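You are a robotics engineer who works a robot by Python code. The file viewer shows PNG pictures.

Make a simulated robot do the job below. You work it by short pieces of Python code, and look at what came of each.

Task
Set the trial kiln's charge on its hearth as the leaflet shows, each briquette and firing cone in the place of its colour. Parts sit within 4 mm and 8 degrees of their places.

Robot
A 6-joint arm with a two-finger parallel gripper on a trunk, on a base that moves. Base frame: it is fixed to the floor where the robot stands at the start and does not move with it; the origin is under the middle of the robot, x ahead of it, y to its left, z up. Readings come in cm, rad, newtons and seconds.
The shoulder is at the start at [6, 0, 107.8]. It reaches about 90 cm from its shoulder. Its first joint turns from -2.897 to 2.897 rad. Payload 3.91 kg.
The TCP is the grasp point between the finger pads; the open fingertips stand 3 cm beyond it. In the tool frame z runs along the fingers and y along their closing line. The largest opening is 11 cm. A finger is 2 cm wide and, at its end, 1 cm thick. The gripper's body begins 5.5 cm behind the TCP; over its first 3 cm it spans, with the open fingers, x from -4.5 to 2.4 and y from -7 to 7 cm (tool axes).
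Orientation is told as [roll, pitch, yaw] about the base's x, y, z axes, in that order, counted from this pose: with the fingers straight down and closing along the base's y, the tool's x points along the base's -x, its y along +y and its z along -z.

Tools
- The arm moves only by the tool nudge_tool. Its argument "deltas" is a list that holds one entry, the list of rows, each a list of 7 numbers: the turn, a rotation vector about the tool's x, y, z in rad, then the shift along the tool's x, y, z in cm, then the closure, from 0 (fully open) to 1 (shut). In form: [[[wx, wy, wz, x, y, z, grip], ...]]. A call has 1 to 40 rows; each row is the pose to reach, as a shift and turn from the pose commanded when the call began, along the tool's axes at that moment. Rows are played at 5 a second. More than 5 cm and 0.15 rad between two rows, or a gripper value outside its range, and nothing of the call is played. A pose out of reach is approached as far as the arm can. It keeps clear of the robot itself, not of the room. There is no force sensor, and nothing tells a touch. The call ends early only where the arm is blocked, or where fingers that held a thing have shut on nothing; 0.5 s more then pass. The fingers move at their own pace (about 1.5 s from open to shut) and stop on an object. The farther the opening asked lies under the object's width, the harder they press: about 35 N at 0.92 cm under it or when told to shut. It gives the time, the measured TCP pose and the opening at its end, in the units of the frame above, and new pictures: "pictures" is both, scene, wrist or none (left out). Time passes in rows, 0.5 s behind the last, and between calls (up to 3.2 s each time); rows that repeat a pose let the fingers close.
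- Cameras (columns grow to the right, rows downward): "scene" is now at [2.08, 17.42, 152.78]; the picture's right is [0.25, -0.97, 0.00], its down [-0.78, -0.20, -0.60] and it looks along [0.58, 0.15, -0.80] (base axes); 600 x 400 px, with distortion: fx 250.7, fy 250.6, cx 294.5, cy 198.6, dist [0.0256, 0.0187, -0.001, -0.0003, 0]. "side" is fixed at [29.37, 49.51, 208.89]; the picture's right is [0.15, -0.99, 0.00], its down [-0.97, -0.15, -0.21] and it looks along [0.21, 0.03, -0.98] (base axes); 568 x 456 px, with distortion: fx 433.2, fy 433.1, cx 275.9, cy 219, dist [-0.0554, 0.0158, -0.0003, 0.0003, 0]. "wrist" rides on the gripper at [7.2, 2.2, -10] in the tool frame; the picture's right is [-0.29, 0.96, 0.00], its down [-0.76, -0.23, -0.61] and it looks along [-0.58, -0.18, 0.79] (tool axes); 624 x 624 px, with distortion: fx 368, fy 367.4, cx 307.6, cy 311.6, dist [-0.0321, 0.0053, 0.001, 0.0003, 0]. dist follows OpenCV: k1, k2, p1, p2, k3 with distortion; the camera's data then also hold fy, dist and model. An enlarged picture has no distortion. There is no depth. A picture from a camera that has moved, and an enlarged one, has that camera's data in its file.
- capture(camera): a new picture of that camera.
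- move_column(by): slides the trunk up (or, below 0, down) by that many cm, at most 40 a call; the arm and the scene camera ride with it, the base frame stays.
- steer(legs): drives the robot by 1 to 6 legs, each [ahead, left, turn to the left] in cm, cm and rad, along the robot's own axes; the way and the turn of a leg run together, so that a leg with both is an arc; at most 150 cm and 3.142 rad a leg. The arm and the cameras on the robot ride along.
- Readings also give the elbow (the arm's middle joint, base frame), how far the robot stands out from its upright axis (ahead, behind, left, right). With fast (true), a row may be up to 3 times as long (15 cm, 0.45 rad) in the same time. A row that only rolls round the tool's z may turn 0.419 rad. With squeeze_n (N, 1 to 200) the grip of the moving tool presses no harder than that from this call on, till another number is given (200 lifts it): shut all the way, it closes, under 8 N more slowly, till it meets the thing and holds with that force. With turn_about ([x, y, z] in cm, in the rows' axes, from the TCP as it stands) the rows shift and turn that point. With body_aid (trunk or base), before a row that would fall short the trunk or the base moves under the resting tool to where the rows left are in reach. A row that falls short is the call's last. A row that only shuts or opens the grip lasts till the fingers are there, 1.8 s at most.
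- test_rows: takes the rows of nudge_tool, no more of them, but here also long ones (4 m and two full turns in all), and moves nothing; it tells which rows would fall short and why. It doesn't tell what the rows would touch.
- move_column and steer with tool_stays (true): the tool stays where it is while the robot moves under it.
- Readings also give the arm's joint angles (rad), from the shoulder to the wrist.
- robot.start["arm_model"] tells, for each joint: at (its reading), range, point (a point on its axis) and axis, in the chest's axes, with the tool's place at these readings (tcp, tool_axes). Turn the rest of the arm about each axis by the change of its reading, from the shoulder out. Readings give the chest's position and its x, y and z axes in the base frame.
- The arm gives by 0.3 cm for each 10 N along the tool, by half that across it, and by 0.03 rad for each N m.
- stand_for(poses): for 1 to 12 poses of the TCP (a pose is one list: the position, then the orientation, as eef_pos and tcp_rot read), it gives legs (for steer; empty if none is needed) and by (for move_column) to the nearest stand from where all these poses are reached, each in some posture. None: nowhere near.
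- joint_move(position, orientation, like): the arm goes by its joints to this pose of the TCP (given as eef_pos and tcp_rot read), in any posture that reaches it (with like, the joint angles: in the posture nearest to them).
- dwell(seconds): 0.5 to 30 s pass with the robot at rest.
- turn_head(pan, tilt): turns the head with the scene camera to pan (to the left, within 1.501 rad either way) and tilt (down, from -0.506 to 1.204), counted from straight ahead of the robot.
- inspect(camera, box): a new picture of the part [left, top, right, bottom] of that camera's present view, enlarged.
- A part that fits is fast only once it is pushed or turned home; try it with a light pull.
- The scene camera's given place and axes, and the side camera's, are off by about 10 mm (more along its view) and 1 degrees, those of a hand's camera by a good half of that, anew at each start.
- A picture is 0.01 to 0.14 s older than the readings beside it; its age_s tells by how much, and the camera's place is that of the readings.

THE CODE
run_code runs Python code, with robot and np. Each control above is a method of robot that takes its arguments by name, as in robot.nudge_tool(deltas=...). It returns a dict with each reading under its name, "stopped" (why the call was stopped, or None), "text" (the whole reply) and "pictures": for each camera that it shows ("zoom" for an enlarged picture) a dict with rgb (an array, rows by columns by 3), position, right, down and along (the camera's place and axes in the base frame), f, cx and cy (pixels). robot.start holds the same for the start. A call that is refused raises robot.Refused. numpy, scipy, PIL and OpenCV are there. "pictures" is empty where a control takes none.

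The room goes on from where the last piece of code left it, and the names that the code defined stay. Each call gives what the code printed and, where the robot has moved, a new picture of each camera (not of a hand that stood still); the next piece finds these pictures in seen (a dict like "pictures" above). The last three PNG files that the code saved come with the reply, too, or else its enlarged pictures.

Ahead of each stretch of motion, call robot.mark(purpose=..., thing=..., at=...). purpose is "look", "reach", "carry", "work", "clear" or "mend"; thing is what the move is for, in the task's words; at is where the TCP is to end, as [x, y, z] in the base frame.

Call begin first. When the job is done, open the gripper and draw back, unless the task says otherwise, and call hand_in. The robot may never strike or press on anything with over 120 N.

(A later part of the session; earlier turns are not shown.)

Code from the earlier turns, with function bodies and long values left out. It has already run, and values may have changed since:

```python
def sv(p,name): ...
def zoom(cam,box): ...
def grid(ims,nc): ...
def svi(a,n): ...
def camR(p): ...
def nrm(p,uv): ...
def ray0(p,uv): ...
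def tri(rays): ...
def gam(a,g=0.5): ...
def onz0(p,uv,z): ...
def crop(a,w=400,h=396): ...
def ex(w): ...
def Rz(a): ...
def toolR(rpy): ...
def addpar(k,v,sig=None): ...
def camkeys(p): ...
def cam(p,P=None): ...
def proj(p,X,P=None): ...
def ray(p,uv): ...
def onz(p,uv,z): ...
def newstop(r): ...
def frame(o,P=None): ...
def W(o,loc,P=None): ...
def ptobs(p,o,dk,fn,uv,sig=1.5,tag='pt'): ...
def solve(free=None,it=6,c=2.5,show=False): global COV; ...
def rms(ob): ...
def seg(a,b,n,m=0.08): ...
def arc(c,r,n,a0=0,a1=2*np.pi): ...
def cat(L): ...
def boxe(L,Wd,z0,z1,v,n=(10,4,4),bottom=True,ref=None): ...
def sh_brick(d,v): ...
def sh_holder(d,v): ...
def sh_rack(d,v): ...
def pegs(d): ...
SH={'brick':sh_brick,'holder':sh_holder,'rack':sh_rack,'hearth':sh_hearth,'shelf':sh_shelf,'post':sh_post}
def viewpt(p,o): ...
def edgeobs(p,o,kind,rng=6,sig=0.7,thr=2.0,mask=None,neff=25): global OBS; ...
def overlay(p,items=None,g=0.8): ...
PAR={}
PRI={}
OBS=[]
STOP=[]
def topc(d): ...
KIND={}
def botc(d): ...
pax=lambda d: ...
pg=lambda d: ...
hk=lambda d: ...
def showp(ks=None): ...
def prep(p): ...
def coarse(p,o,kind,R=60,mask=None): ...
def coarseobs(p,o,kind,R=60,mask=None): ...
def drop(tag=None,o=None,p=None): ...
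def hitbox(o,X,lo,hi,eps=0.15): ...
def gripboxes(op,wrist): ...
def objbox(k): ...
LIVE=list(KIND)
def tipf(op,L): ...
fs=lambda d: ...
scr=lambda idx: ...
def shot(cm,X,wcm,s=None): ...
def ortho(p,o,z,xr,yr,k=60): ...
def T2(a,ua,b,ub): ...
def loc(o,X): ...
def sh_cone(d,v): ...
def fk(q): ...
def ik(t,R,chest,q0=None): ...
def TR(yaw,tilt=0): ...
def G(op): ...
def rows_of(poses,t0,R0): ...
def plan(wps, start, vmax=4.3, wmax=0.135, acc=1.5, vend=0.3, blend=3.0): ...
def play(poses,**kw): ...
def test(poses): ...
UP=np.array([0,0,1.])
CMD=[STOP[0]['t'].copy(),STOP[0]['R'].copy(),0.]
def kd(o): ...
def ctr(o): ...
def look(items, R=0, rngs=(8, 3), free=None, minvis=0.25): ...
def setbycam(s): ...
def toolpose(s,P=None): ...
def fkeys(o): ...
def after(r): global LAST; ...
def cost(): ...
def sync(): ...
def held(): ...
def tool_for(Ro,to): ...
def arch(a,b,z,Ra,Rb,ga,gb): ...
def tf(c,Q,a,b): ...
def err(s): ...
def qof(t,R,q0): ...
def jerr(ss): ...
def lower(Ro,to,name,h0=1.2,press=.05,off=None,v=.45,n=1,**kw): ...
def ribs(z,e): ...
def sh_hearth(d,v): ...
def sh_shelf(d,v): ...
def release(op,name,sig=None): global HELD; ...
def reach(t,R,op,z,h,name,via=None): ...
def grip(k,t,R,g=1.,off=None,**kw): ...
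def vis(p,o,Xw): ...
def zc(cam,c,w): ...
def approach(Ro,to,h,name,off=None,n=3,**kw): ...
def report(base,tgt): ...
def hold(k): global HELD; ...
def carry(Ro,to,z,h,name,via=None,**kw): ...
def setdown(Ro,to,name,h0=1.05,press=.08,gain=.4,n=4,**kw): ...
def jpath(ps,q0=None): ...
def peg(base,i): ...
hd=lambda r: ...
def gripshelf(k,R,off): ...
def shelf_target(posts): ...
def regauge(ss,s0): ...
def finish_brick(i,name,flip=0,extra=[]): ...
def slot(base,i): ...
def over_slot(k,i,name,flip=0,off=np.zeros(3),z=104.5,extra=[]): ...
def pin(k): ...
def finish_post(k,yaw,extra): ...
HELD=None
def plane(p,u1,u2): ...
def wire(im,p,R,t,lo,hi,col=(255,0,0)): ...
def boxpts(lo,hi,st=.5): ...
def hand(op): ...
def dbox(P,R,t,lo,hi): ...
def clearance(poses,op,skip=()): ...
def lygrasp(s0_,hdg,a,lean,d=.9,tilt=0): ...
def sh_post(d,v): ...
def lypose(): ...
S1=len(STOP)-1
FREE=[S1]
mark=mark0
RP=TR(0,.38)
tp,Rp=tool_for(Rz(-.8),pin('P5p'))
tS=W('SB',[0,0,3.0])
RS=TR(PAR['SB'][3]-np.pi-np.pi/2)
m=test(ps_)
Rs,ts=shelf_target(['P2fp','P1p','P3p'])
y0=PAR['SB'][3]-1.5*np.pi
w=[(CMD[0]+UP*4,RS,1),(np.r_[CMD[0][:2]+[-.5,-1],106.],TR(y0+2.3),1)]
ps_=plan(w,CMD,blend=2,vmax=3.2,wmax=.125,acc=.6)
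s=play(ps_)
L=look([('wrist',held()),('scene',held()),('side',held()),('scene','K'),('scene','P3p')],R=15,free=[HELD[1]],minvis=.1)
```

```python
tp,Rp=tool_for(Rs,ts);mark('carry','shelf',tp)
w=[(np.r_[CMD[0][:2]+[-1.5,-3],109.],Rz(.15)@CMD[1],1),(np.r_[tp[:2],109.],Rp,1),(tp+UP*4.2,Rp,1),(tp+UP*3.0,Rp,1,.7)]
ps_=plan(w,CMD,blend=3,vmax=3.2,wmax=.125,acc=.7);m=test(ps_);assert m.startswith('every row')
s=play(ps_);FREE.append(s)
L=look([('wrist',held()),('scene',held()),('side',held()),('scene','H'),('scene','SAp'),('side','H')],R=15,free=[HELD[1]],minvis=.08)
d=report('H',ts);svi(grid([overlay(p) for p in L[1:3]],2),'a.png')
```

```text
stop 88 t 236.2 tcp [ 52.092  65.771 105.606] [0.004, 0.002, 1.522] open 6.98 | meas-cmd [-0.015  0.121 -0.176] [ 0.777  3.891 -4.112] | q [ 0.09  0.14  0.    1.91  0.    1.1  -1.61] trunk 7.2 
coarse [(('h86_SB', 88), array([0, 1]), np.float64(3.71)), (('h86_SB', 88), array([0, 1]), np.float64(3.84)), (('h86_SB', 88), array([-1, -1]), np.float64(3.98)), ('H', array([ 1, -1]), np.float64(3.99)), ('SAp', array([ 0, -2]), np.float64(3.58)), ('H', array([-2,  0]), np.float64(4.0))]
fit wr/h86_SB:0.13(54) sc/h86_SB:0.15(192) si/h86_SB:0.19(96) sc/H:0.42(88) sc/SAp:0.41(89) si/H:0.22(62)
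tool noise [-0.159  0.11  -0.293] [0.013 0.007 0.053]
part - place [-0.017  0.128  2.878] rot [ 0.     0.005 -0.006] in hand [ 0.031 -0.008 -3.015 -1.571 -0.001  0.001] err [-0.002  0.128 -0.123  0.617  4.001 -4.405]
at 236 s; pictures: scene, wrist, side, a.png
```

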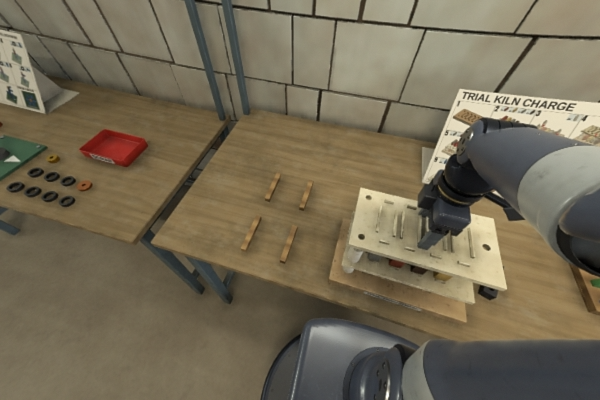

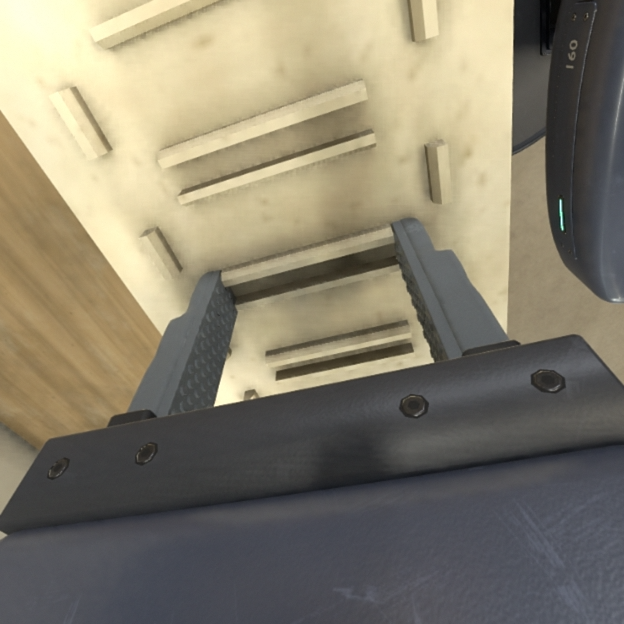

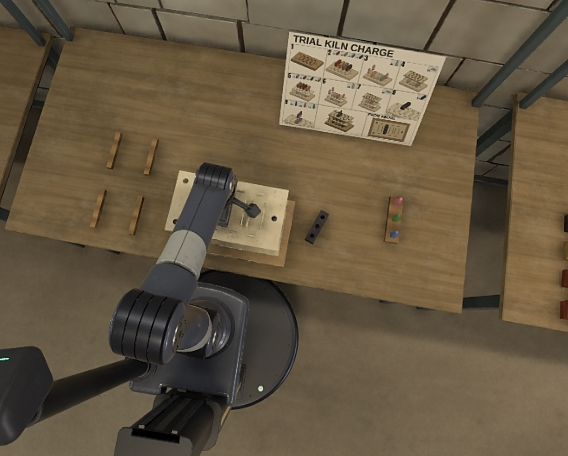

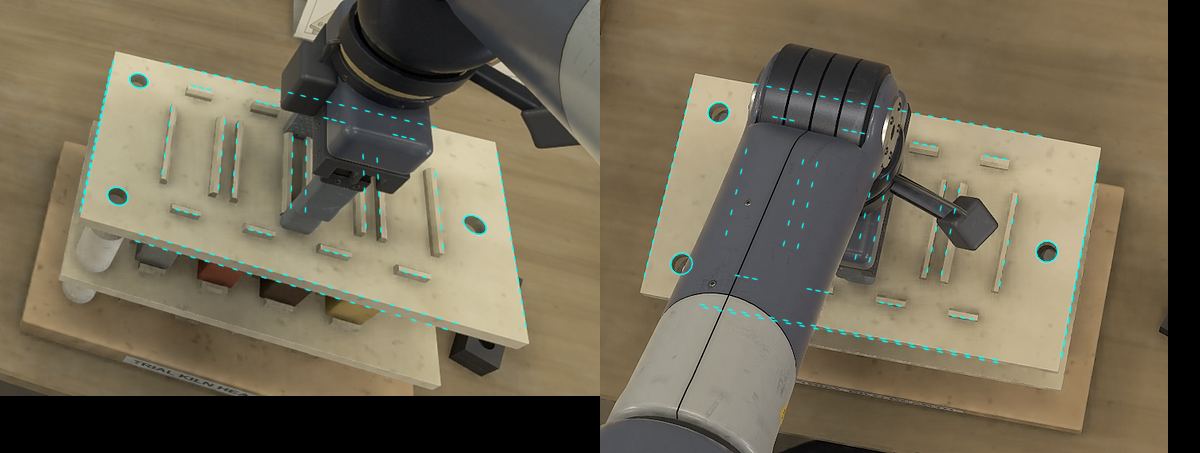

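```python
regauge(FREE[-4:],S1)
s=approach(Rs,ts,1.7,'shelf',off=.4*err(len(STOP)-1)[:3],n=6);FREE.append(s)
L=look([('wrist',held()),('scene',held()),('side',held()),('scene','H'),('scene','SAp')],R=12,free=[HELD[1]],minvis=.08)
d=report('H',ts);svi(grid([gam(shot(c,W(k,[0,0,8]),8)['rgb'],.7) for c,k in(('side','P2fp'),('side','P3p'),('scene','P1p'),('scene','P3p'))],2),'a.png')
```

```text
gauge [ 0.018  0.027 -0.133 -0.34   0.804 -2.036] left [-0.021  0.101  0.01   0.96   3.196 -2.37 ]
stop 89 t 237.9 tcp [ 52.197  65.583 104.626] [-0.002, -0.003, 1.534] open 6.98 | meas-cmd [ 0.087 -0.027  0.149] [ 1.671 -3.835  4.258] | q [ 0.1   0.15  0.    1.93  0.    1.06 -1.63] trunk 7.2 
coarse [(('h86_SB', 89), array([-1, -4]), np.float64(3.32)), (('h86_SB', 89), array([-2,  4]), np.float64(3.79)), (('h86_SB', 89), array([0, 2]), np.float64(3.96)), ('H', array([ 1, -1]), np.float64(4.0)), ('SAp', array([ 0, -2]), np.float64(3.55))]
fit wr/h86_SB:2.44(44) sc/h86_SB:0.20(187) si/h86_SB:0.31(95) sc/H:0.45(88) sc/SAp:0.37(90)
tool noise [0.116 0.248 0.223] [-0.1    0.063 -0.26 ]
part - place [ 0.013 -0.002  1.571] rot [ 0.003 -0.004  0.003] in hand [ 0.028 -0.015 -3.029 -1.57  -0.002 -0.   ] err [-0.013  0.036 -0.111  1.788 -3.587  4.481]
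at 238 s; pictures: scene, wrist, side, a.png
```

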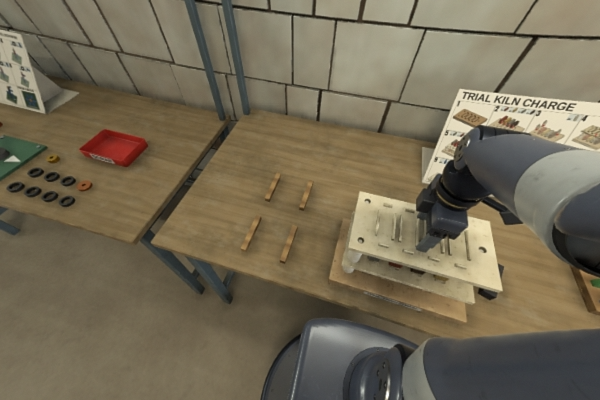

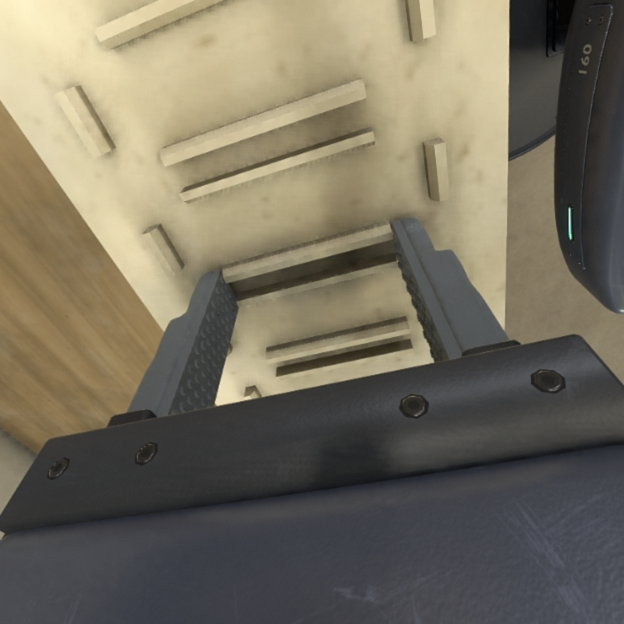

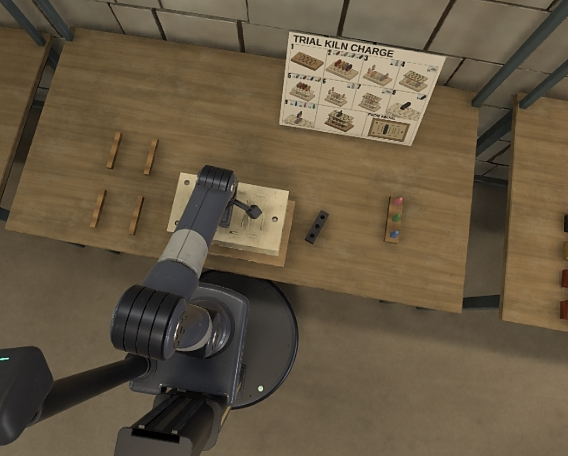

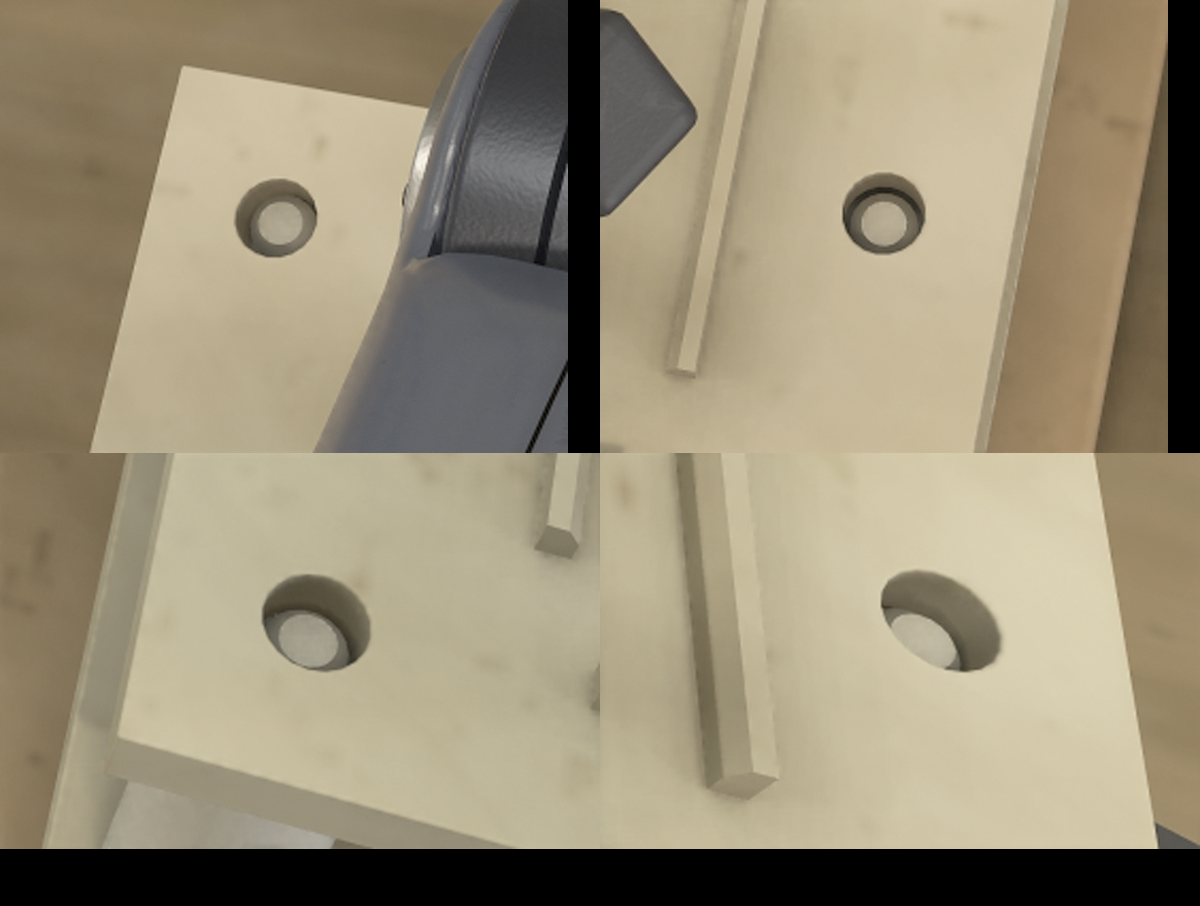

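```python
def rehold():
    global HELD
    s=len(STOP)-1;old=held();n='h%d_%s'%(s,HELD[0]);addpar(n,PAR[HELD[1]],PRI[HELD[1]][1]*[2,1,3,1,1,2]);KIND[n]=KIND[HELD[0]];drop(o=old);HELD=(HELD[0],n);STOP[s]['live']=list(LIVE)+[held()];PAR['n_wrist%d'%s][:]=0
rehold()
L=look([('wrist',held()),('scene',held()),('side',held())],R=12,rngs=(8,5,3),free=[HELD[1]],minvis=.08);d=report('H',ts)
assert np.abs(d[:2]).max()<.12 and 1.2<d[2]<1.9
mark('carry','shelf',CMD[0]-UP*d[2])
s=play([(CMD[0]-UP*h*(d[2]+.05),CMD[1],1.) for h in(.14,.34,.55,.75,.92,1)])
rehold()
L=look([('wrist',held()),('scene',held()),('side',held()),('scene','H'),('scene','SAp')],R=12,rngs=(8,5,3),free=[HELD[1]],minvis=.08);d=report('H',ts)
svi(grid([overlay(p) for p in L[1:3]],2),'a.png')
```

```text
coarse [(('h89_SB', 89), array([-1, -4]), np.float64(3.33)), (('h89_SB', 89), array([-2,  4]), np.float64(3.8)), (('h89_SB', 89), array([0, 2]), np.float64(3.98))]
fit wr/h89_SB:0.11(61) sc/h89_SB:0.14(191) si/h89_SB:0.26(95)
tool noise [0.146 0.126 0.129] [-0.079  0.062 -0.06 ]
part - place [ 0.031 -0.002  1.501] rot [ 0.002 -0.002  0.003] in hand [ 0.027 -0.012 -3.299 -1.57   0.     0.   ] err [ 0.008  0.035  0.089  1.818 -3.709  4.386]
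stop 90 t 239.3 tcp [ 52.165  65.631 103.139] [0.002, -0.001, 1.535] open 6.98 | meas-cmd [0.055 0.021 0.213] [ 0.222 -1.19   5.055] | q [ 0.1   0.18  0.    1.96  0.    1.   -1.62] trunk 7.2 
coarse [(('h90_SB', 90), array([0, 0]), np.float64(3.73)), (('h90_SB', 90), array([0, 2]), np.float64(3.8)), (('h90_SB', 90), array([-2,  0]), np.float64(3.96)), ('H', array([ 2, -1]), np.float64(3.99)), ('SAp', array([ 0, -2]), np.float64(3.49))]
fit wr/h90_SB:0.09(60) sc/h90_SB:0.22(167) si/h90_SB:0.27(86) sc/H:0.45(88) sc/SAp:0.37(87)
tool noise [ 0.081 -0.088  0.159] [-0.05   0.041 -0.057]
part - place [0.016 0.021 0.018] rot [-0.001 -0.     0.004] in hand [ 0.03  -0.008 -3.299 -1.57  -0.     0.002] err [ 0.005  0.062  0.156  0.303 -1.278  5.213]
at 239 s; pictures: scene, wrist, side, a.png
```

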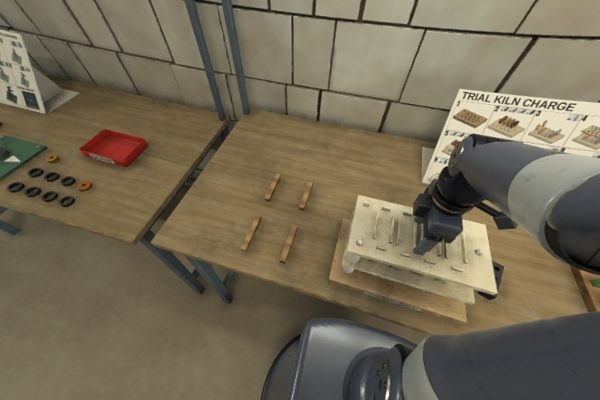

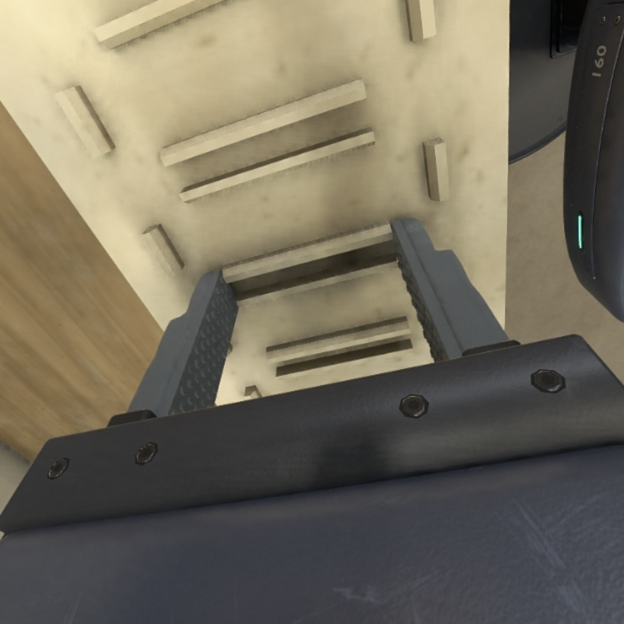

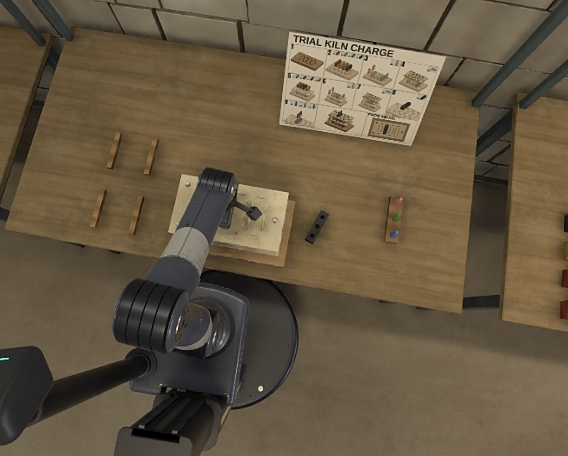

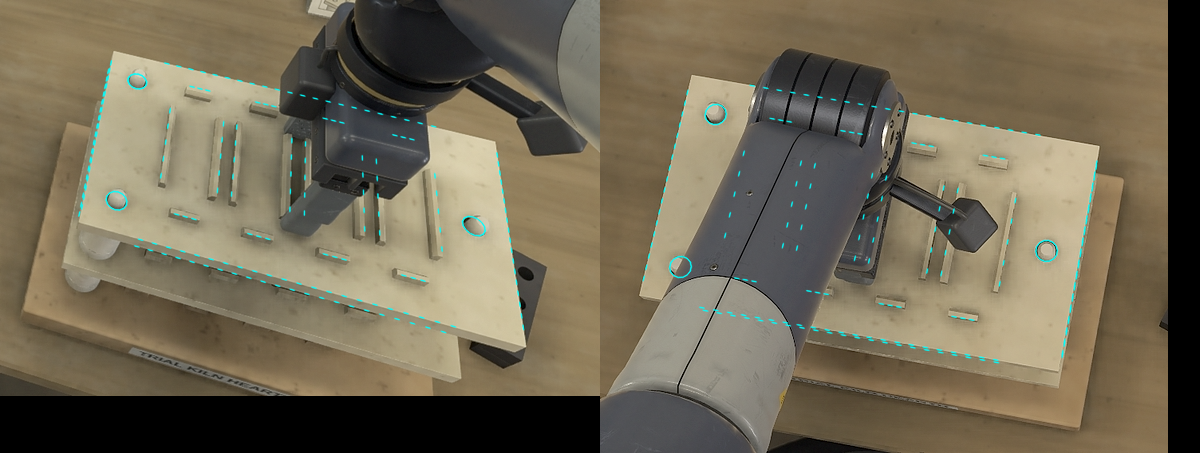

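```python
release(7.8,'shelf')
KZ=4.05;tK=W('K',[0,0,KZ]);RK=TR(PAR['K'][3]);mark('reach','cone holder',tK)
print(clearance([(tK,RK,0)],4.6,skip=['K']))
w=[(CMD[0]+UP*4.5,CMD[1],CMD[2]),(np.r_[tK[:2]+[0,-1],107.],TR(.1),G(4.6)),(tK+UP*12,RK,G(4.6)),(tK+UP*3.2,RK,G(4.6))]
ps_=plan(w,CMD,blend=3);m=test(ps_);c=clearance(ps_[2:],6,skip=['K']);print(m,c);assert m.startswith('every row') and c[0][0][0]>1.2
s=play(ps_);FREE.append(s)
L=look([('wrist','K'),('side','SBp'),('scene','SBp'),('scene','H'),('scene','SAp'),('wrist','H'),('wrist','rack'),('wrist','P6p')],R=20,minvis=.1,free=['SBp'])
print(loc('H',frame('SBp')[1]),PAR['SBp'],loc('K',toolpose(s)[1]),err(s));svi(grid([overlay(p) for p in L[:3]],2),'a.png')
```

```text
stop 91 t 239.9 tcp [ 51.968  65.698 103.166] [0.0, -0.001, 1.535] open 7.8 | meas-cmd [-0.142  0.089  0.24 ] [-0.635 -2.405  3.579] | q [ 0.09  0.18  0.    1.96  0.    1.   -1.62] trunk 7.2 
[((1.07, 0), ('fing', 'table')), ((2.13, 0), ('cam', 'SBp.0')), ((3.57, 0), ('body', 'SAp.0')), ((3.63, 0), ('fing', 'H.0')), ((3.75, 0), ('body', 'SBp.0')), ((3.76, 0), ('cam', 'SAp.0')), ((4.18, 0), ('cam', 'P3p.0'))]
every row is in reach [((2.11, 16), ('cam', 'SBp.0')), ((3.4, 6), ('fing', 'SBp.0')), ((3.52, 5), ('fing', 'P3p.1')), ((3.6, 16), ('fing', 'H.0')), ((3.62, 16), ('body', 'SBp.0')), ((3.83, 16), ('body', 'SAp.0')), ((4.27, 16), ('fing', 'table'))]
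stop 92 t 244.6 tcp [54.831 41.453 89.616] [0.004, 0.002, -0.368] open 4.75 | meas-cmd [0.055 0.054 0.278] [2.294 2.827 2.676] | q [ 0.69  0.73  0.    1.66  0.    0.74 -0.32] trunk 7.2 
coarse [('K', array([ 0, -4]), np.float64(4.0)), ('SBp', array([1, 1]), np.float64(3.85)), ('SBp', array([0, 2]), np.float64(3.75)), ('H', array([ 0, -1]), np.float64(4.0)), ('SAp', array([ 0, -1]), np.float64(3.41)), ('H', array([4, 3]), np.float64(3.2)), ('rack', array([-3, -4]), np.float64(3.81)), ('P6p', array([ 10, -17]), np.float64(3.5))]
fit wr/K:0.12(76) si/SBp:0.16(125) sc/SBp:0.17(201) sc/H:0.39(84) sc/SAp:0.29(94) wr/H:0.52(26) wr/rack:0.26(17) wr/P6p:0.21(5)
tool noise [-1.535 -1.21   0.479] [ 0.05  -0.034 -0.033]
[-0.063  0.036 17.719] [52.06  65.703 17.719 -0.038 -0.002  0.001] [0.09  0.057 7.495] [0.105 0.02  0.245 0.001 0.002 0.003]
at 245 s; pictures: scene, wrist, side, a.png
```

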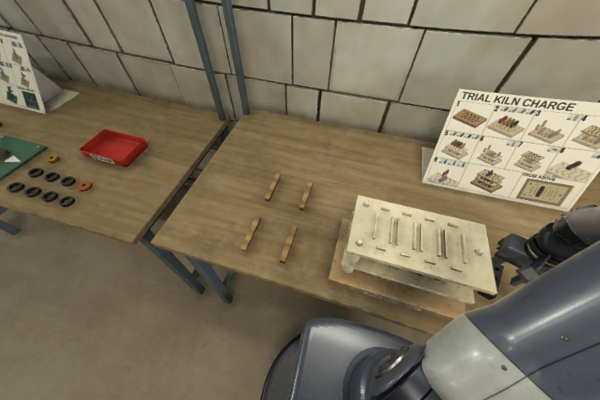

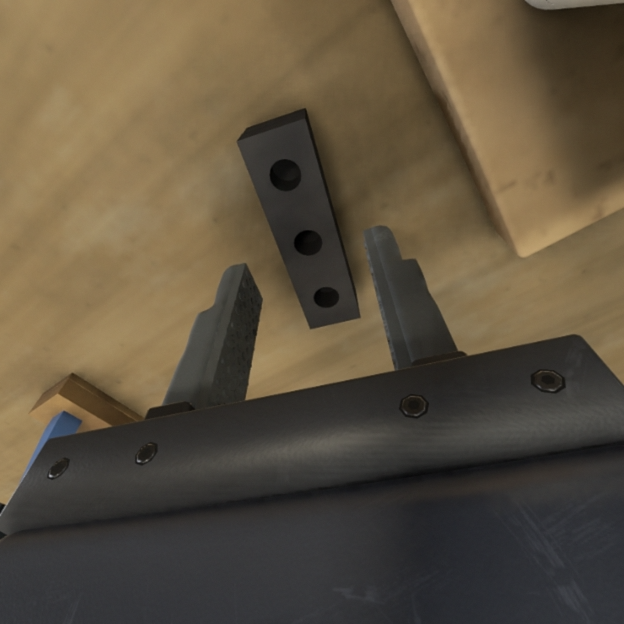

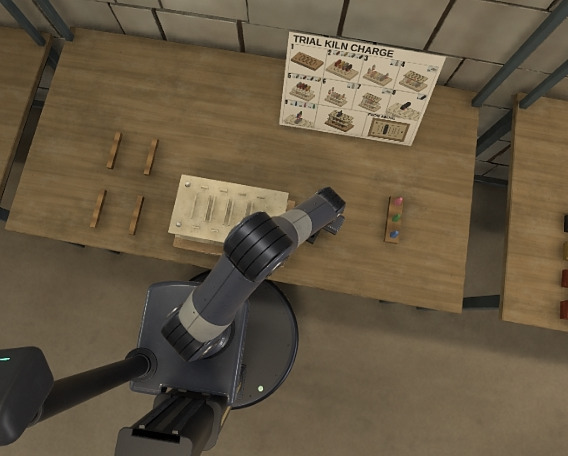

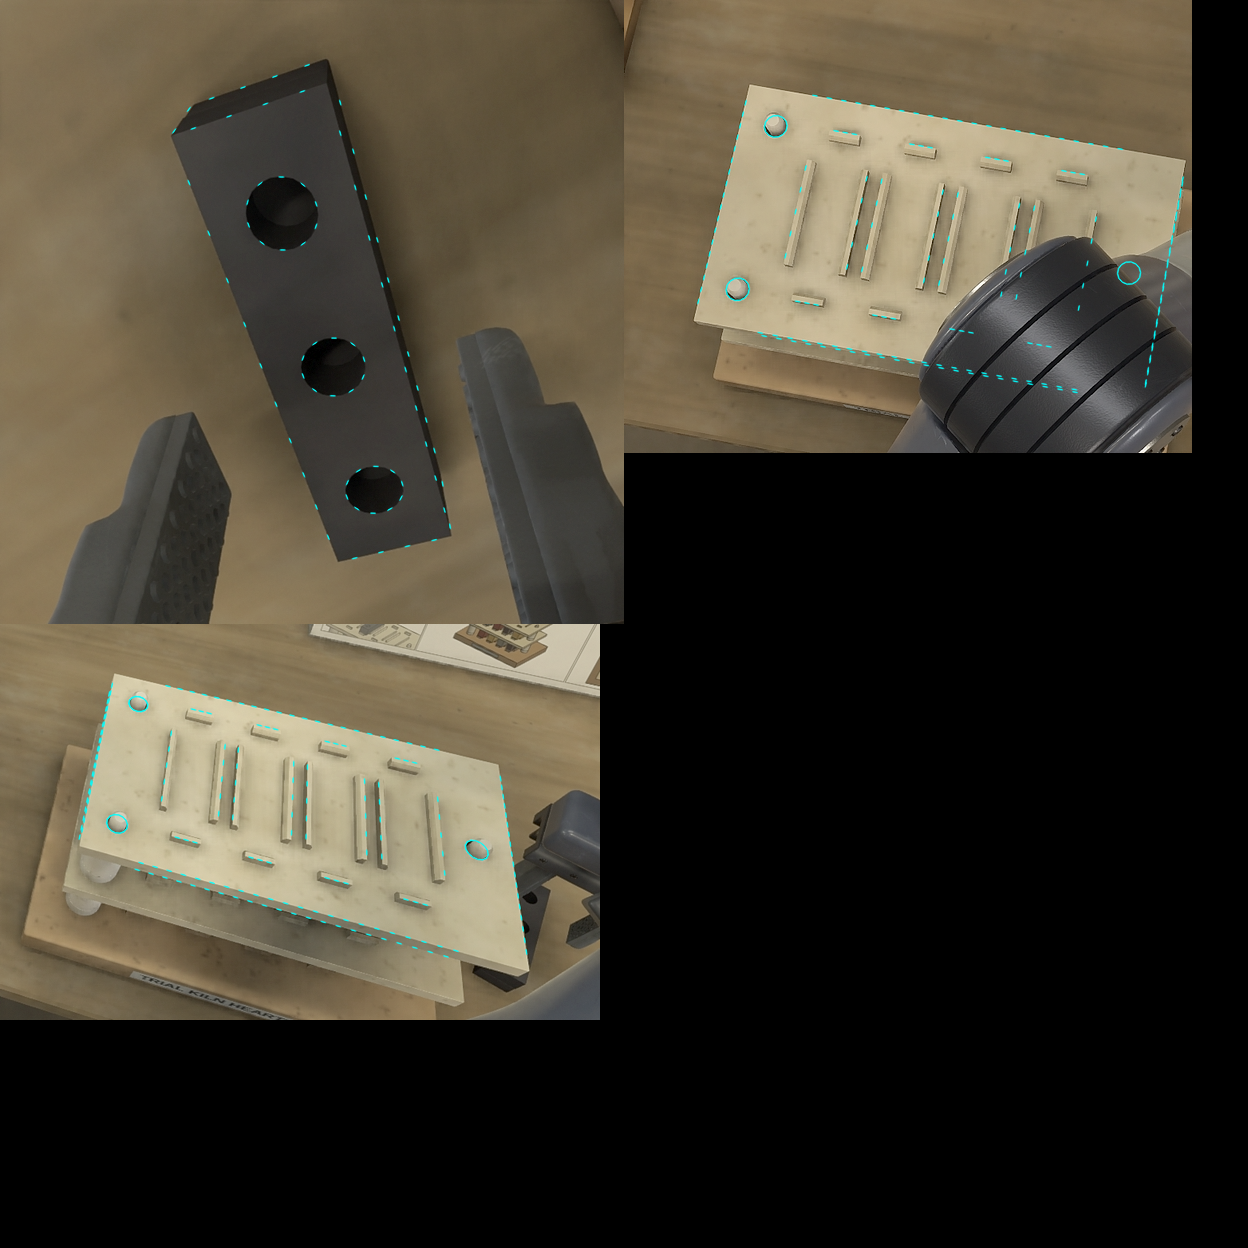

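```python
regauge(FREE[-7:],S1)
grip('K',W('K',[0,0,KZ]),TR(PAR['K'][3]),off=np.array([.03,0,.1]))
assert 2.4<LAST['opening']<3
tp,Rp=tool_for(frame('SBp')[0],slot('SBp',1));mark('carry','cone holder',tp)
w=[(np.r_[CMD[0][:2]+[0,-1],108.],CMD[1],1),(np.r_[tp[:2],108.],Rp,1),(tp+UP*2.6,Rp,1),(tp+UP*1.6,Rp,1,.7)]
ps_=plan(w,CMD,blend=3,vmax=3.4,acc=.9);m=test(ps_);assert m.startswith('every row')
s=play(ps_);FREE.append(s)
L=look([('wrist',held()),('wrist','SBp'),('scene',held()),('scene','SBp'),('scene','H')],R=20,minvis=.2,free=[HELD[1],'SBp'])
d=report('SBp',slot('SBp',1));svi(grid([overlay(p) for p in L[:2]],2),'a.png')
```

```text
gauge [ 0.085 -0.006  0.088 -0.709 -0.99   1.483] left [0.02  0.026 0.157 1.463 2.612 1.671]
stop 93 t 246.3 tcp [54.735 41.5   86.185] [0.004, 0.004, -0.368] open 2.76 | meas-cmd [-0.012  0.102  0.147] [3.197 2.325 2.381] | q [ 0.69  0.81  0.    1.67  0.    0.66 -0.32] trunk 7.2 
in hand [ 0.089 -0.089 -4.097 -0.002 -0.002 -0.003]
stop 94 t 250.7 tcp [ 52.116  68.346 105.463] [0.0, 0.005, -0.041] open 2.73 | meas-cmd [ 0.03   0.134 -0.096] [ 3.177 -0.97  -5.082] | q [0.01 0.13 0.   1.92 0.   1.09 0.04] trunk 7.2 
coarse [(('h93_K', 94), array([ -1, -12]), np.float64(3.73)), ('SBp', array([2, 1]), np.float64(3.37)), ('SBp', array([0, 0]), np.float64(3.79)), ('H', array([ 0, -1]), np.float64(4.0))]
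fit wr/h93_K:0.16(60) wr/SBp:0.10(112) sc/SBp:0.22(162) sc/H:0.41(88)
tool noise [-0.69   0.198  0.254] [-0.107 -0.042  0.11 ]
part - place [-0.181  0.128  1.315] rot [ 0.014 -0.002 -0.005] in hand [-0.005  0.026 -4.42  -0.     0.012 -0.005] err [-0.077  0.092  0.014  2.487 -0.773 -4.828]
at 251 s; pictures: scene, wrist, side, a.png
```

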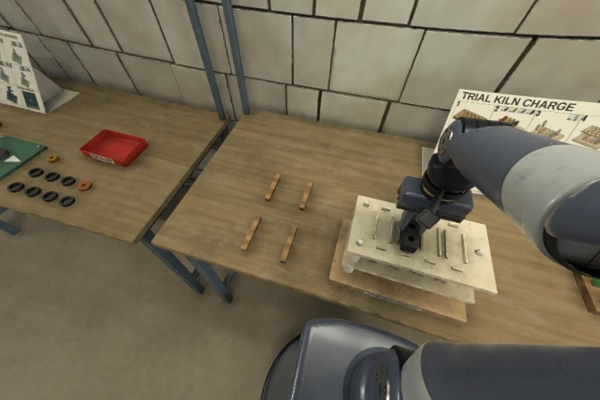

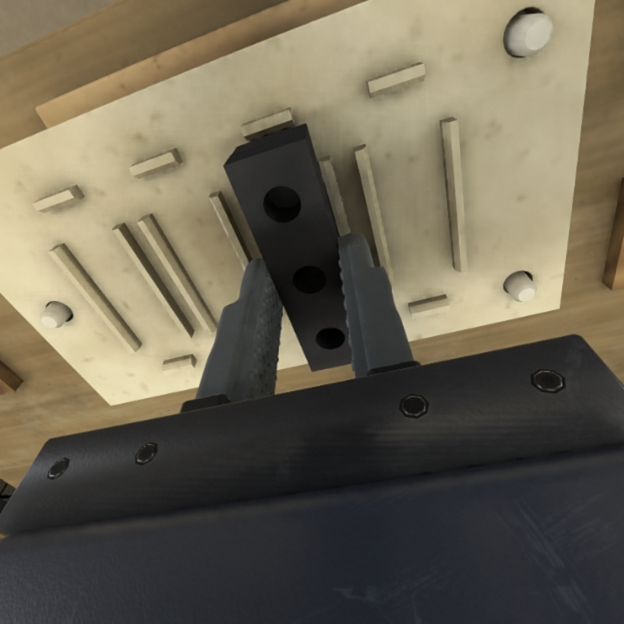

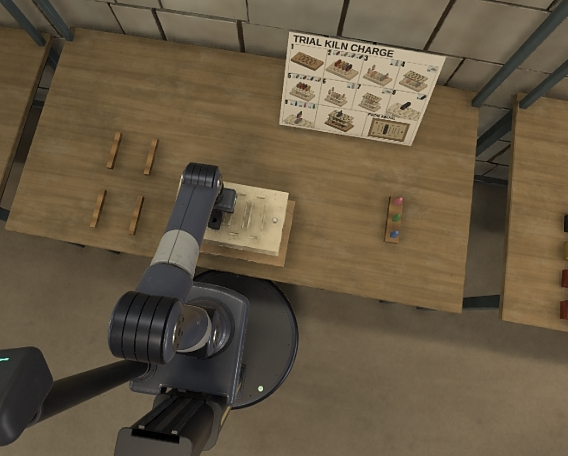

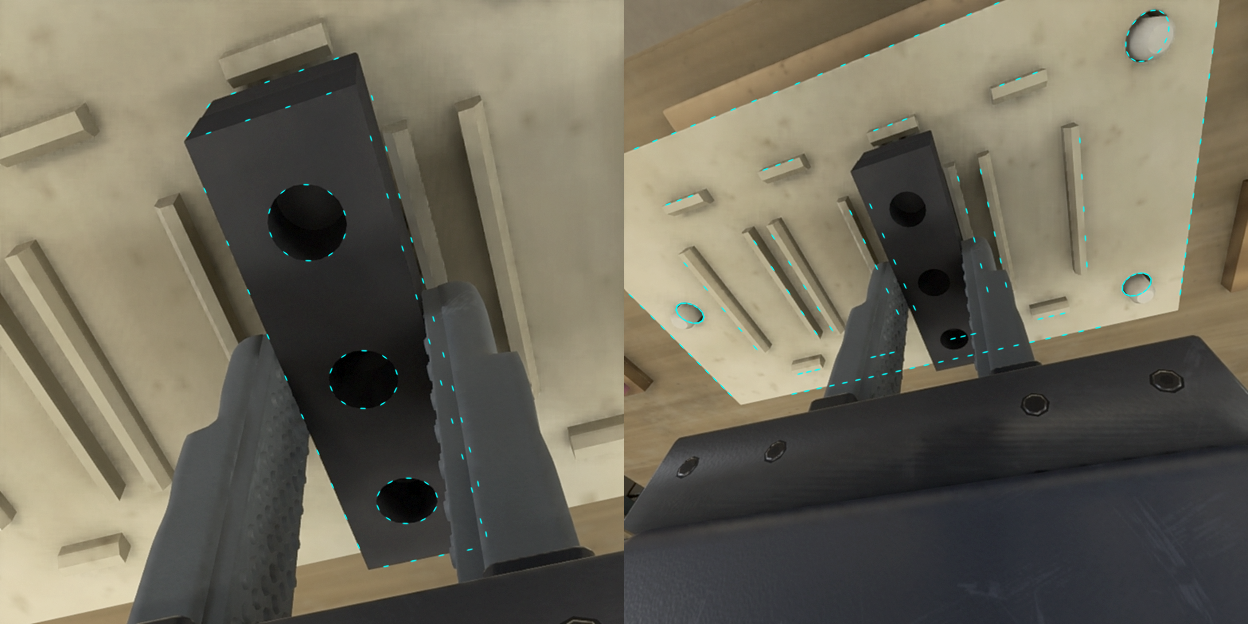

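```python
PRI[HELD[1]][1][[2,4]]=[.4,.002];solve([HELD[1],'n_wrist%d'%(len(STOP)-1)]);report('SBp',slot('SBp',1))
setdown(frame('SBp')[0],slot('SBp',1),'cone holder',h0=.95,press=.1)
rehold();PRI[HELD[1]][1][4]=.003
L=look([('wrist',held()),('wrist','SBp')],R=15,free=[HELD[1]],minvis=.1);d=report('SBp',slot('SBp',1));im0=overlay(L[0])
assert abs(d[2])<.25 and np.abs(d[:2]).max()<.2
release(3.9,'cone holder')
CZ=3.3
def reach_cone(k,name,z):
    t=W(k,[0,0,CZ]);R=TR(PAR['rack'][3]);mark('reach',name,t)
    w=[(np.r_[CMD[0][:2],z],CMD[1],CMD[2]),(np.array([t[0]-1,40,z]),R,G(3.2)),(t+UP*12,R,G(3.2)),(t+UP*5.6,R,G(3.2))]
    ps_=plan(w,CMD,blend=3);m=test(ps_);c=clearance(ps_[3:-1],3.9);print(m,c[:3]);assert m.startswith('every row')
    s=play(ps_);FREE.append(s);return s
s=reach_cone('Cb','blue cone',108.5)
L=look([('wrist','Cb'),('side','Kp'),('scene','Kp'),('wrist','Cg'),('wrist','Cp'),('wrist','rack'),('side','SBp'),('scene','SBp'),('scene','H')],R=20,minvis=.2,free=['Kp','SBp','d_cone','Cb','Cg','Cp'])
print(loc('SBp',frame('Kp')[1]),PAR['Kp'],loc('Cb',toolpose(s)[1]),err(s),PAR['d_cone'],PAR['Cb'],PAR['d_holder']);svi(grid([im0]+[overlay(p) for p in L[:3]],2),'a.png')
```

```text
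part - place [-0.178  0.102  1.308] rot [ 0.003 -0.002 -0.006] in hand [-0.002 -0.001 -4.427 -0.     0.001 -0.005] err [-0.077  0.092  0.014  2.487 -0.773 -4.828]
stop 95 t 252.4 tcp [ 52.11   68.206 104.244] [0.0, 0.007, -0.034] open 2.73 | meas-cmd [-0.112  0.036  0.079] [4.62  0.076 5.228] | q [0.01 0.16 0.   1.93 0.   1.05 0.03] trunk 7.2 
coarse [(('h95_K', 95), array([0, 0]), np.float64(3.87)), ('SBp', array([0, 0]), np.float64(3.6))]
fit wr/h95_K:0.26(59) wr/SBp:0.19(103)
tool noise [-0.76   0.097 -0.675] [ 0.    -0.009  0.058]
part - place [-0.054 -0.004  0.001] rot [ 0.004 -0.004  0.006] in hand [ 0.026 -0.009 -4.464  0.001  0.002 -0.01 ] err [-0.111  0.028  0.138  3.861  0.173  4.553]
stop 96 t 253.5 tcp [ 52.039  68.216 104.208] [-0.001, 0.006, -0.033] open 3.93 | meas-cmd [-0.183  0.046  0.044] [2.598 0.182 5.266] | q [0.01 0.16 0.   1.94 0.   1.05 0.03] trunk 7.2 
every row is in reach [((2.46, 12), ('fing', 'Cb.1')), ((4.24, 12), ('fing', 'Cg.1')), ((4.58, 12), ('fing', 'Cb.0'))]
stop 97 t 258.0 tcp [55.402 18.809 93.137] [0.001, 0.002, -0.036] open 3.34 | meas-cmd [ 0.088 -0.173  0.105] [0.28  2.096 2.812] | q [ 0.98  1.03  0.    0.92 -0.    1.19 -0.94] trunk 7.2 
coarse [('Cb', array([-15,   0]), np.float64(3.38)), ('Kp', array([-1,  0]), np.float64(4.0)), ('Kp', array([-1, -2]), np.float64(4.0)), ('Cg', array([-12,   0]), np.float64(3.52)), ('rack', array([-5, -2]), np.float64(3.67)), ('SBp', array([-1,  0]), np.float64(3.79)), ('SBp', array([0, 1]), np.float64(3.82)), ('H', array([-1, -2]), np.float64(4.0))]
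fit wr/Cb:0.91(36) si/Kp:0.05(60) sc/Kp:0.10(60) wr/Cg:0.90(38) wr/rack:0.27(30) si/SBp:0.32(205) sc/SBp:0.20(193) sc/H:0.39(88)
tool noise [ 3.298 -0.495  0.24 ] [0.036 0.075 0.009]
[-0.091  2.509  0.076] [52.073 68.211 17.765 -0.034  0.003  0.001] [ 0.115 -0.091  9.021] [ 0.123 -0.099  0.114  0.004  0.002  0.003] [0.799 0.362 1.2   4.888] [55.325 18.977  2.038 -0.02   0.     0.   ] [10.     2.801  2.538  3.199  0.648]
at 258 s; pictures: scene, wrist, side, a.png
```

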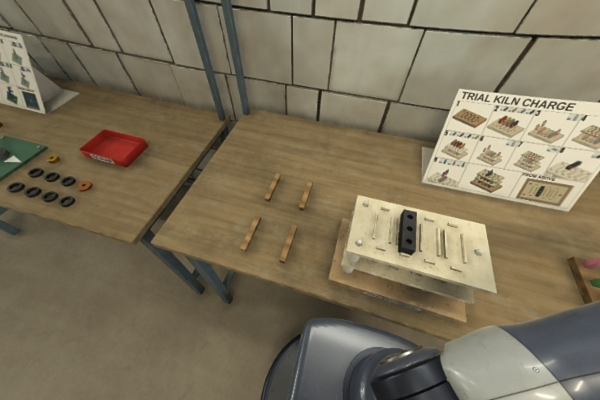

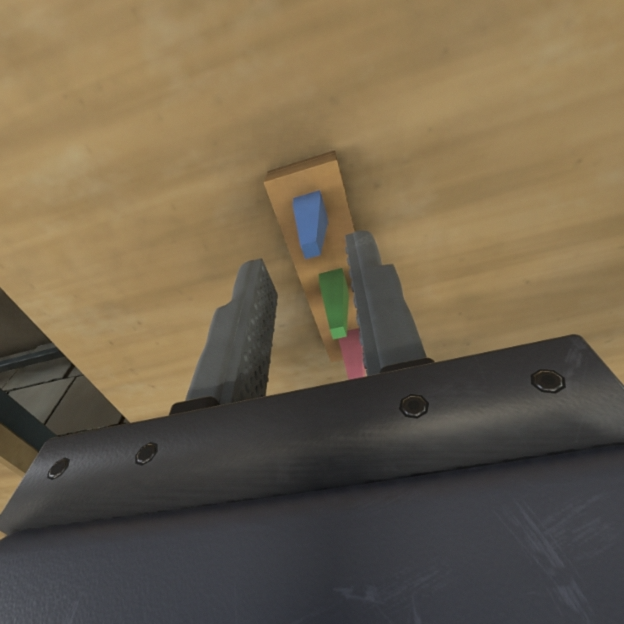

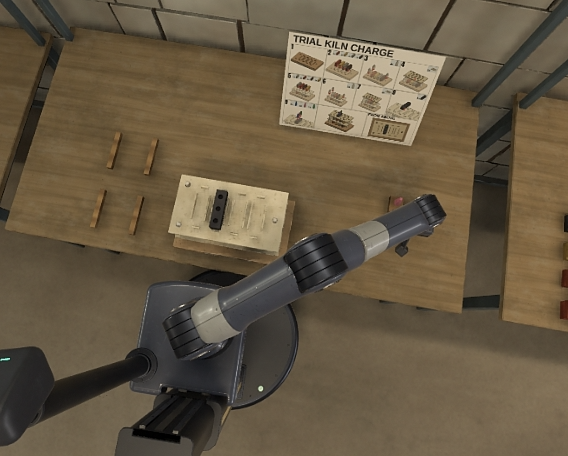

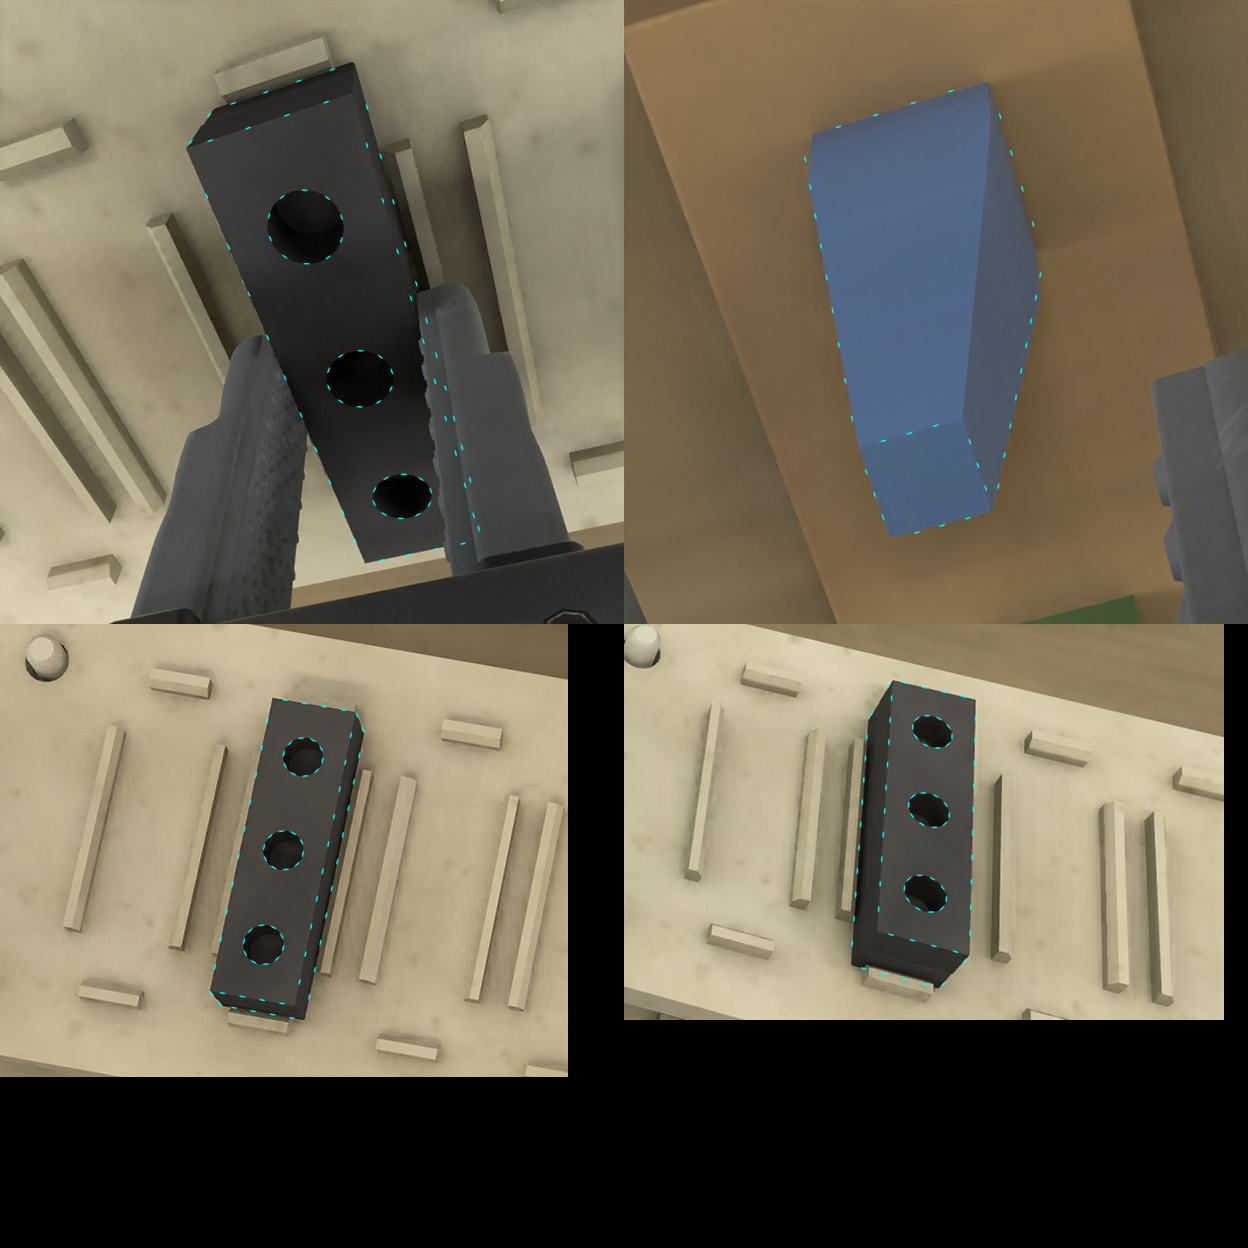

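```python
def sh_cone(d,v):
    b,t,h0,h=d[:4];E=[];C=[(1,1),(1,-1),(-1,-1),(-1,1)];fv=[];f0=[]
    for i in range(4):
        a,c=np.array(C[i]),np.array(C[(i+1)%4]);m=(a+c)/2;fv.append(np.r_[m,0.095]@(v-np.r_[m*.75,.7])>0);f0.append(m@v[:2]>.75)
        E.append(seg(np.r_[a*t,h],np.r_[c*t,h],4,.2))
        if f0[-1]: E.append(seg(np.r_[a*b,0],np.r_[c*b,0],6,.15))
    for i in range(4):
        a=np.array(C[i])
        if fv[i] or fv[i-1]: E.append(seg(np.r_[a*b,h0],np.r_[a*t,h],9,.12))
        if f0[i]!=f0[i-1]: E.append(seg(np.r_[a*b,0.1],np.r_[a*b,.4],2,0))
    return cat(E)
SH['cone']=sh_cone
old=[(ob['p'],ob['o']) for ob in OBS if ob['tag']=='edge' and ob['kind']=='cone'];OBS[:]=[ob for ob in OBS if not(ob['tag']=='edge' and ob['kind']=='cone')]
addpar('d_cone',[.75,.35,.7,4.9],.2);s=len(STOP)-1
for rng in(8,5,3):
    E=[edgeobs(p,o,'cone',rng=rng,mask=vis) for p,o in old];solve(['d_cone','Cb','Cg','Cp','n_wrist%d'%s])
print([round(rms(e)[1],2) for e in E]);showp(['d_cone','Cb','Cg','Cp']);print(PAR['d_rack'],loc('Cb',toolpose(s)[1]),err(s))
CZ=3.1
def grip_cone(k,name):
    e=err(len(STOP)-1)[:3];t=W(k,[0,0,CZ])-e*[.5,.5,.3]-UP*.03;R=TR(PAR['rack'][3]);mark('reach',name,t)
    ps=plan([(t+UP*4,R,CMD[2]),(t+UP*.8,R,CMD[2]),(t,R,CMD[2],.5)],CMD,blend=1,acc=1.)
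    play(ps+[(t,R,1.)],squeeze_n=20);hold(k);assert 1.1<LAST['opening']<1.7
    PRI[HELD[1]][1][:]=[.2,.03,.3,.02,.03,.05]
grip_cone('Cb','blue cone')
def hole(i): return W('Kp',[(i-1)*PAR['d_holder'][3],0,PAR['d_holder'][2]+.03])
def carry_cone(i,name,z):
    tp,Rp=tool_for(Rz(PAR['Kp'][3]),hole(i));mark('carry',name,tp)
    w=[(CMD[0]+UP*2.2,CMD[1],1,1.),(CMD[0]+UP*9,CMD[1],1),(np.array([CMD[0][0]*.6+tp[0]*.4,36,z]),Rp,1),(np.r_[tp[0],tp[1]-7,z],Rp,1),(np.r_[tp[:2],z],Rp,1),(tp+UP*3.6,Rp,1),(tp+UP*2.7,Rp,1,.7)]
    ps_=plan(w,CMD,blend=3,vmax=3.8,acc=1.);m=test(ps_);assert m.startswith('every row'),m
    s=play(ps_);FREE.append(s)
    L=look([('wrist',held()),('wrist','Kp'),('wrist','SBp'),('scene',held()),('side',held()),('scene','SBp'),('scene','H')],R=25,rngs=(8,5,3),minvis=.2,free=[HELD[1]])
    d=report('Kp',hole(i));print(COV[HELD[1]]);return L
L=carry_cone(0,'blue cone',111)
svi(grid([overlay(p,g=.6) for p in L[:2]]+[gam(shot(c,frame(held())[1],10)['rgb'],.6) for c in('scene','side')],2),'a.png')
```

```text
[0.11, 0.34, 0.13, 0.36, 0.16, 0.21, 0.12, 0.17]
d_cone [0.748 0.359 0.972 5.001] +- [0.002 0.001 0.03  0.009]
Cb [55.305 18.989  1.959 -0.041  0.     0.   ] +- [0.005 0.003 0.012 0.003]
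Cg [60.306 18.794  1.95  -0.042  0.     0.   ] +- [0.005 0.003 0.013 0.003]
Cp [65.283 18.603  1.968 -0.046  0.     0.   ] +- [0.006 0.003 0.014 0.006]
[13.976  3.994  1.929] [ 0.141 -0.083  9.093] [ 0.128 -0.082  0.107  0.001  0.002  0.003]
stop 98 t 260.9 tcp [55.286 19.086 87.131] [0.006, 0.0, -0.034] open 1.41 | meas-cmd [0.045 0.056 0.046] [ 5.371 -0.115  3.708] | q [ 0.98  1.12  0.    0.95  0.    1.08 -0.94] trunk 7.2 
in hand [ 0.023 -0.113 -3.084 -0.007 -0.005 -0.   ]
stop 99 t 266.5 tcp [ 48.81   68.299 108.267] [0.001, -0.001, -0.034] open 1.41 | meas-cmd [-0.045 -0.013  0.06 ] [ 0.551 -3.621 -0.879] | q [0.01 0.   0.   1.96 0.   1.18 0.03] trunk 7.2 
coarse [(('h98_Cb', 99), array([ 0, -5]), np.float64(3.63)), ('Kp', array([3, 8]), np.float64(2.65)), ('SBp', array([1, 2]), np.float64(3.55)), ('SBp', array([0, 0]), np.float64(3.82)), ('H', array([ 0, -1]), np.float64(3.99))]
fit wr/h98_Cb:0.27(36) wr/Kp:0.26(12) wr/SBp:0.27(148) sc/SBp:0.25(154) sc/H:0.44(88)
tool noise [0.254 0.085 0.071] [-0.051 -0.011 -0.031]
part - place [-0.126 -0.04   2.717] rot [-0.012 -0.004 -0.006] in hand [-0.017 -0.023 -3.095 -0.005 -0.01  -0.   ] err [-0.096 -0.024  0.029  0.806 -3.536 -0.808]
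[0.014 0.011 0.026 0.006 0.002 0.002]
at 267 s; pictures: scene, wrist, side, a.png
```

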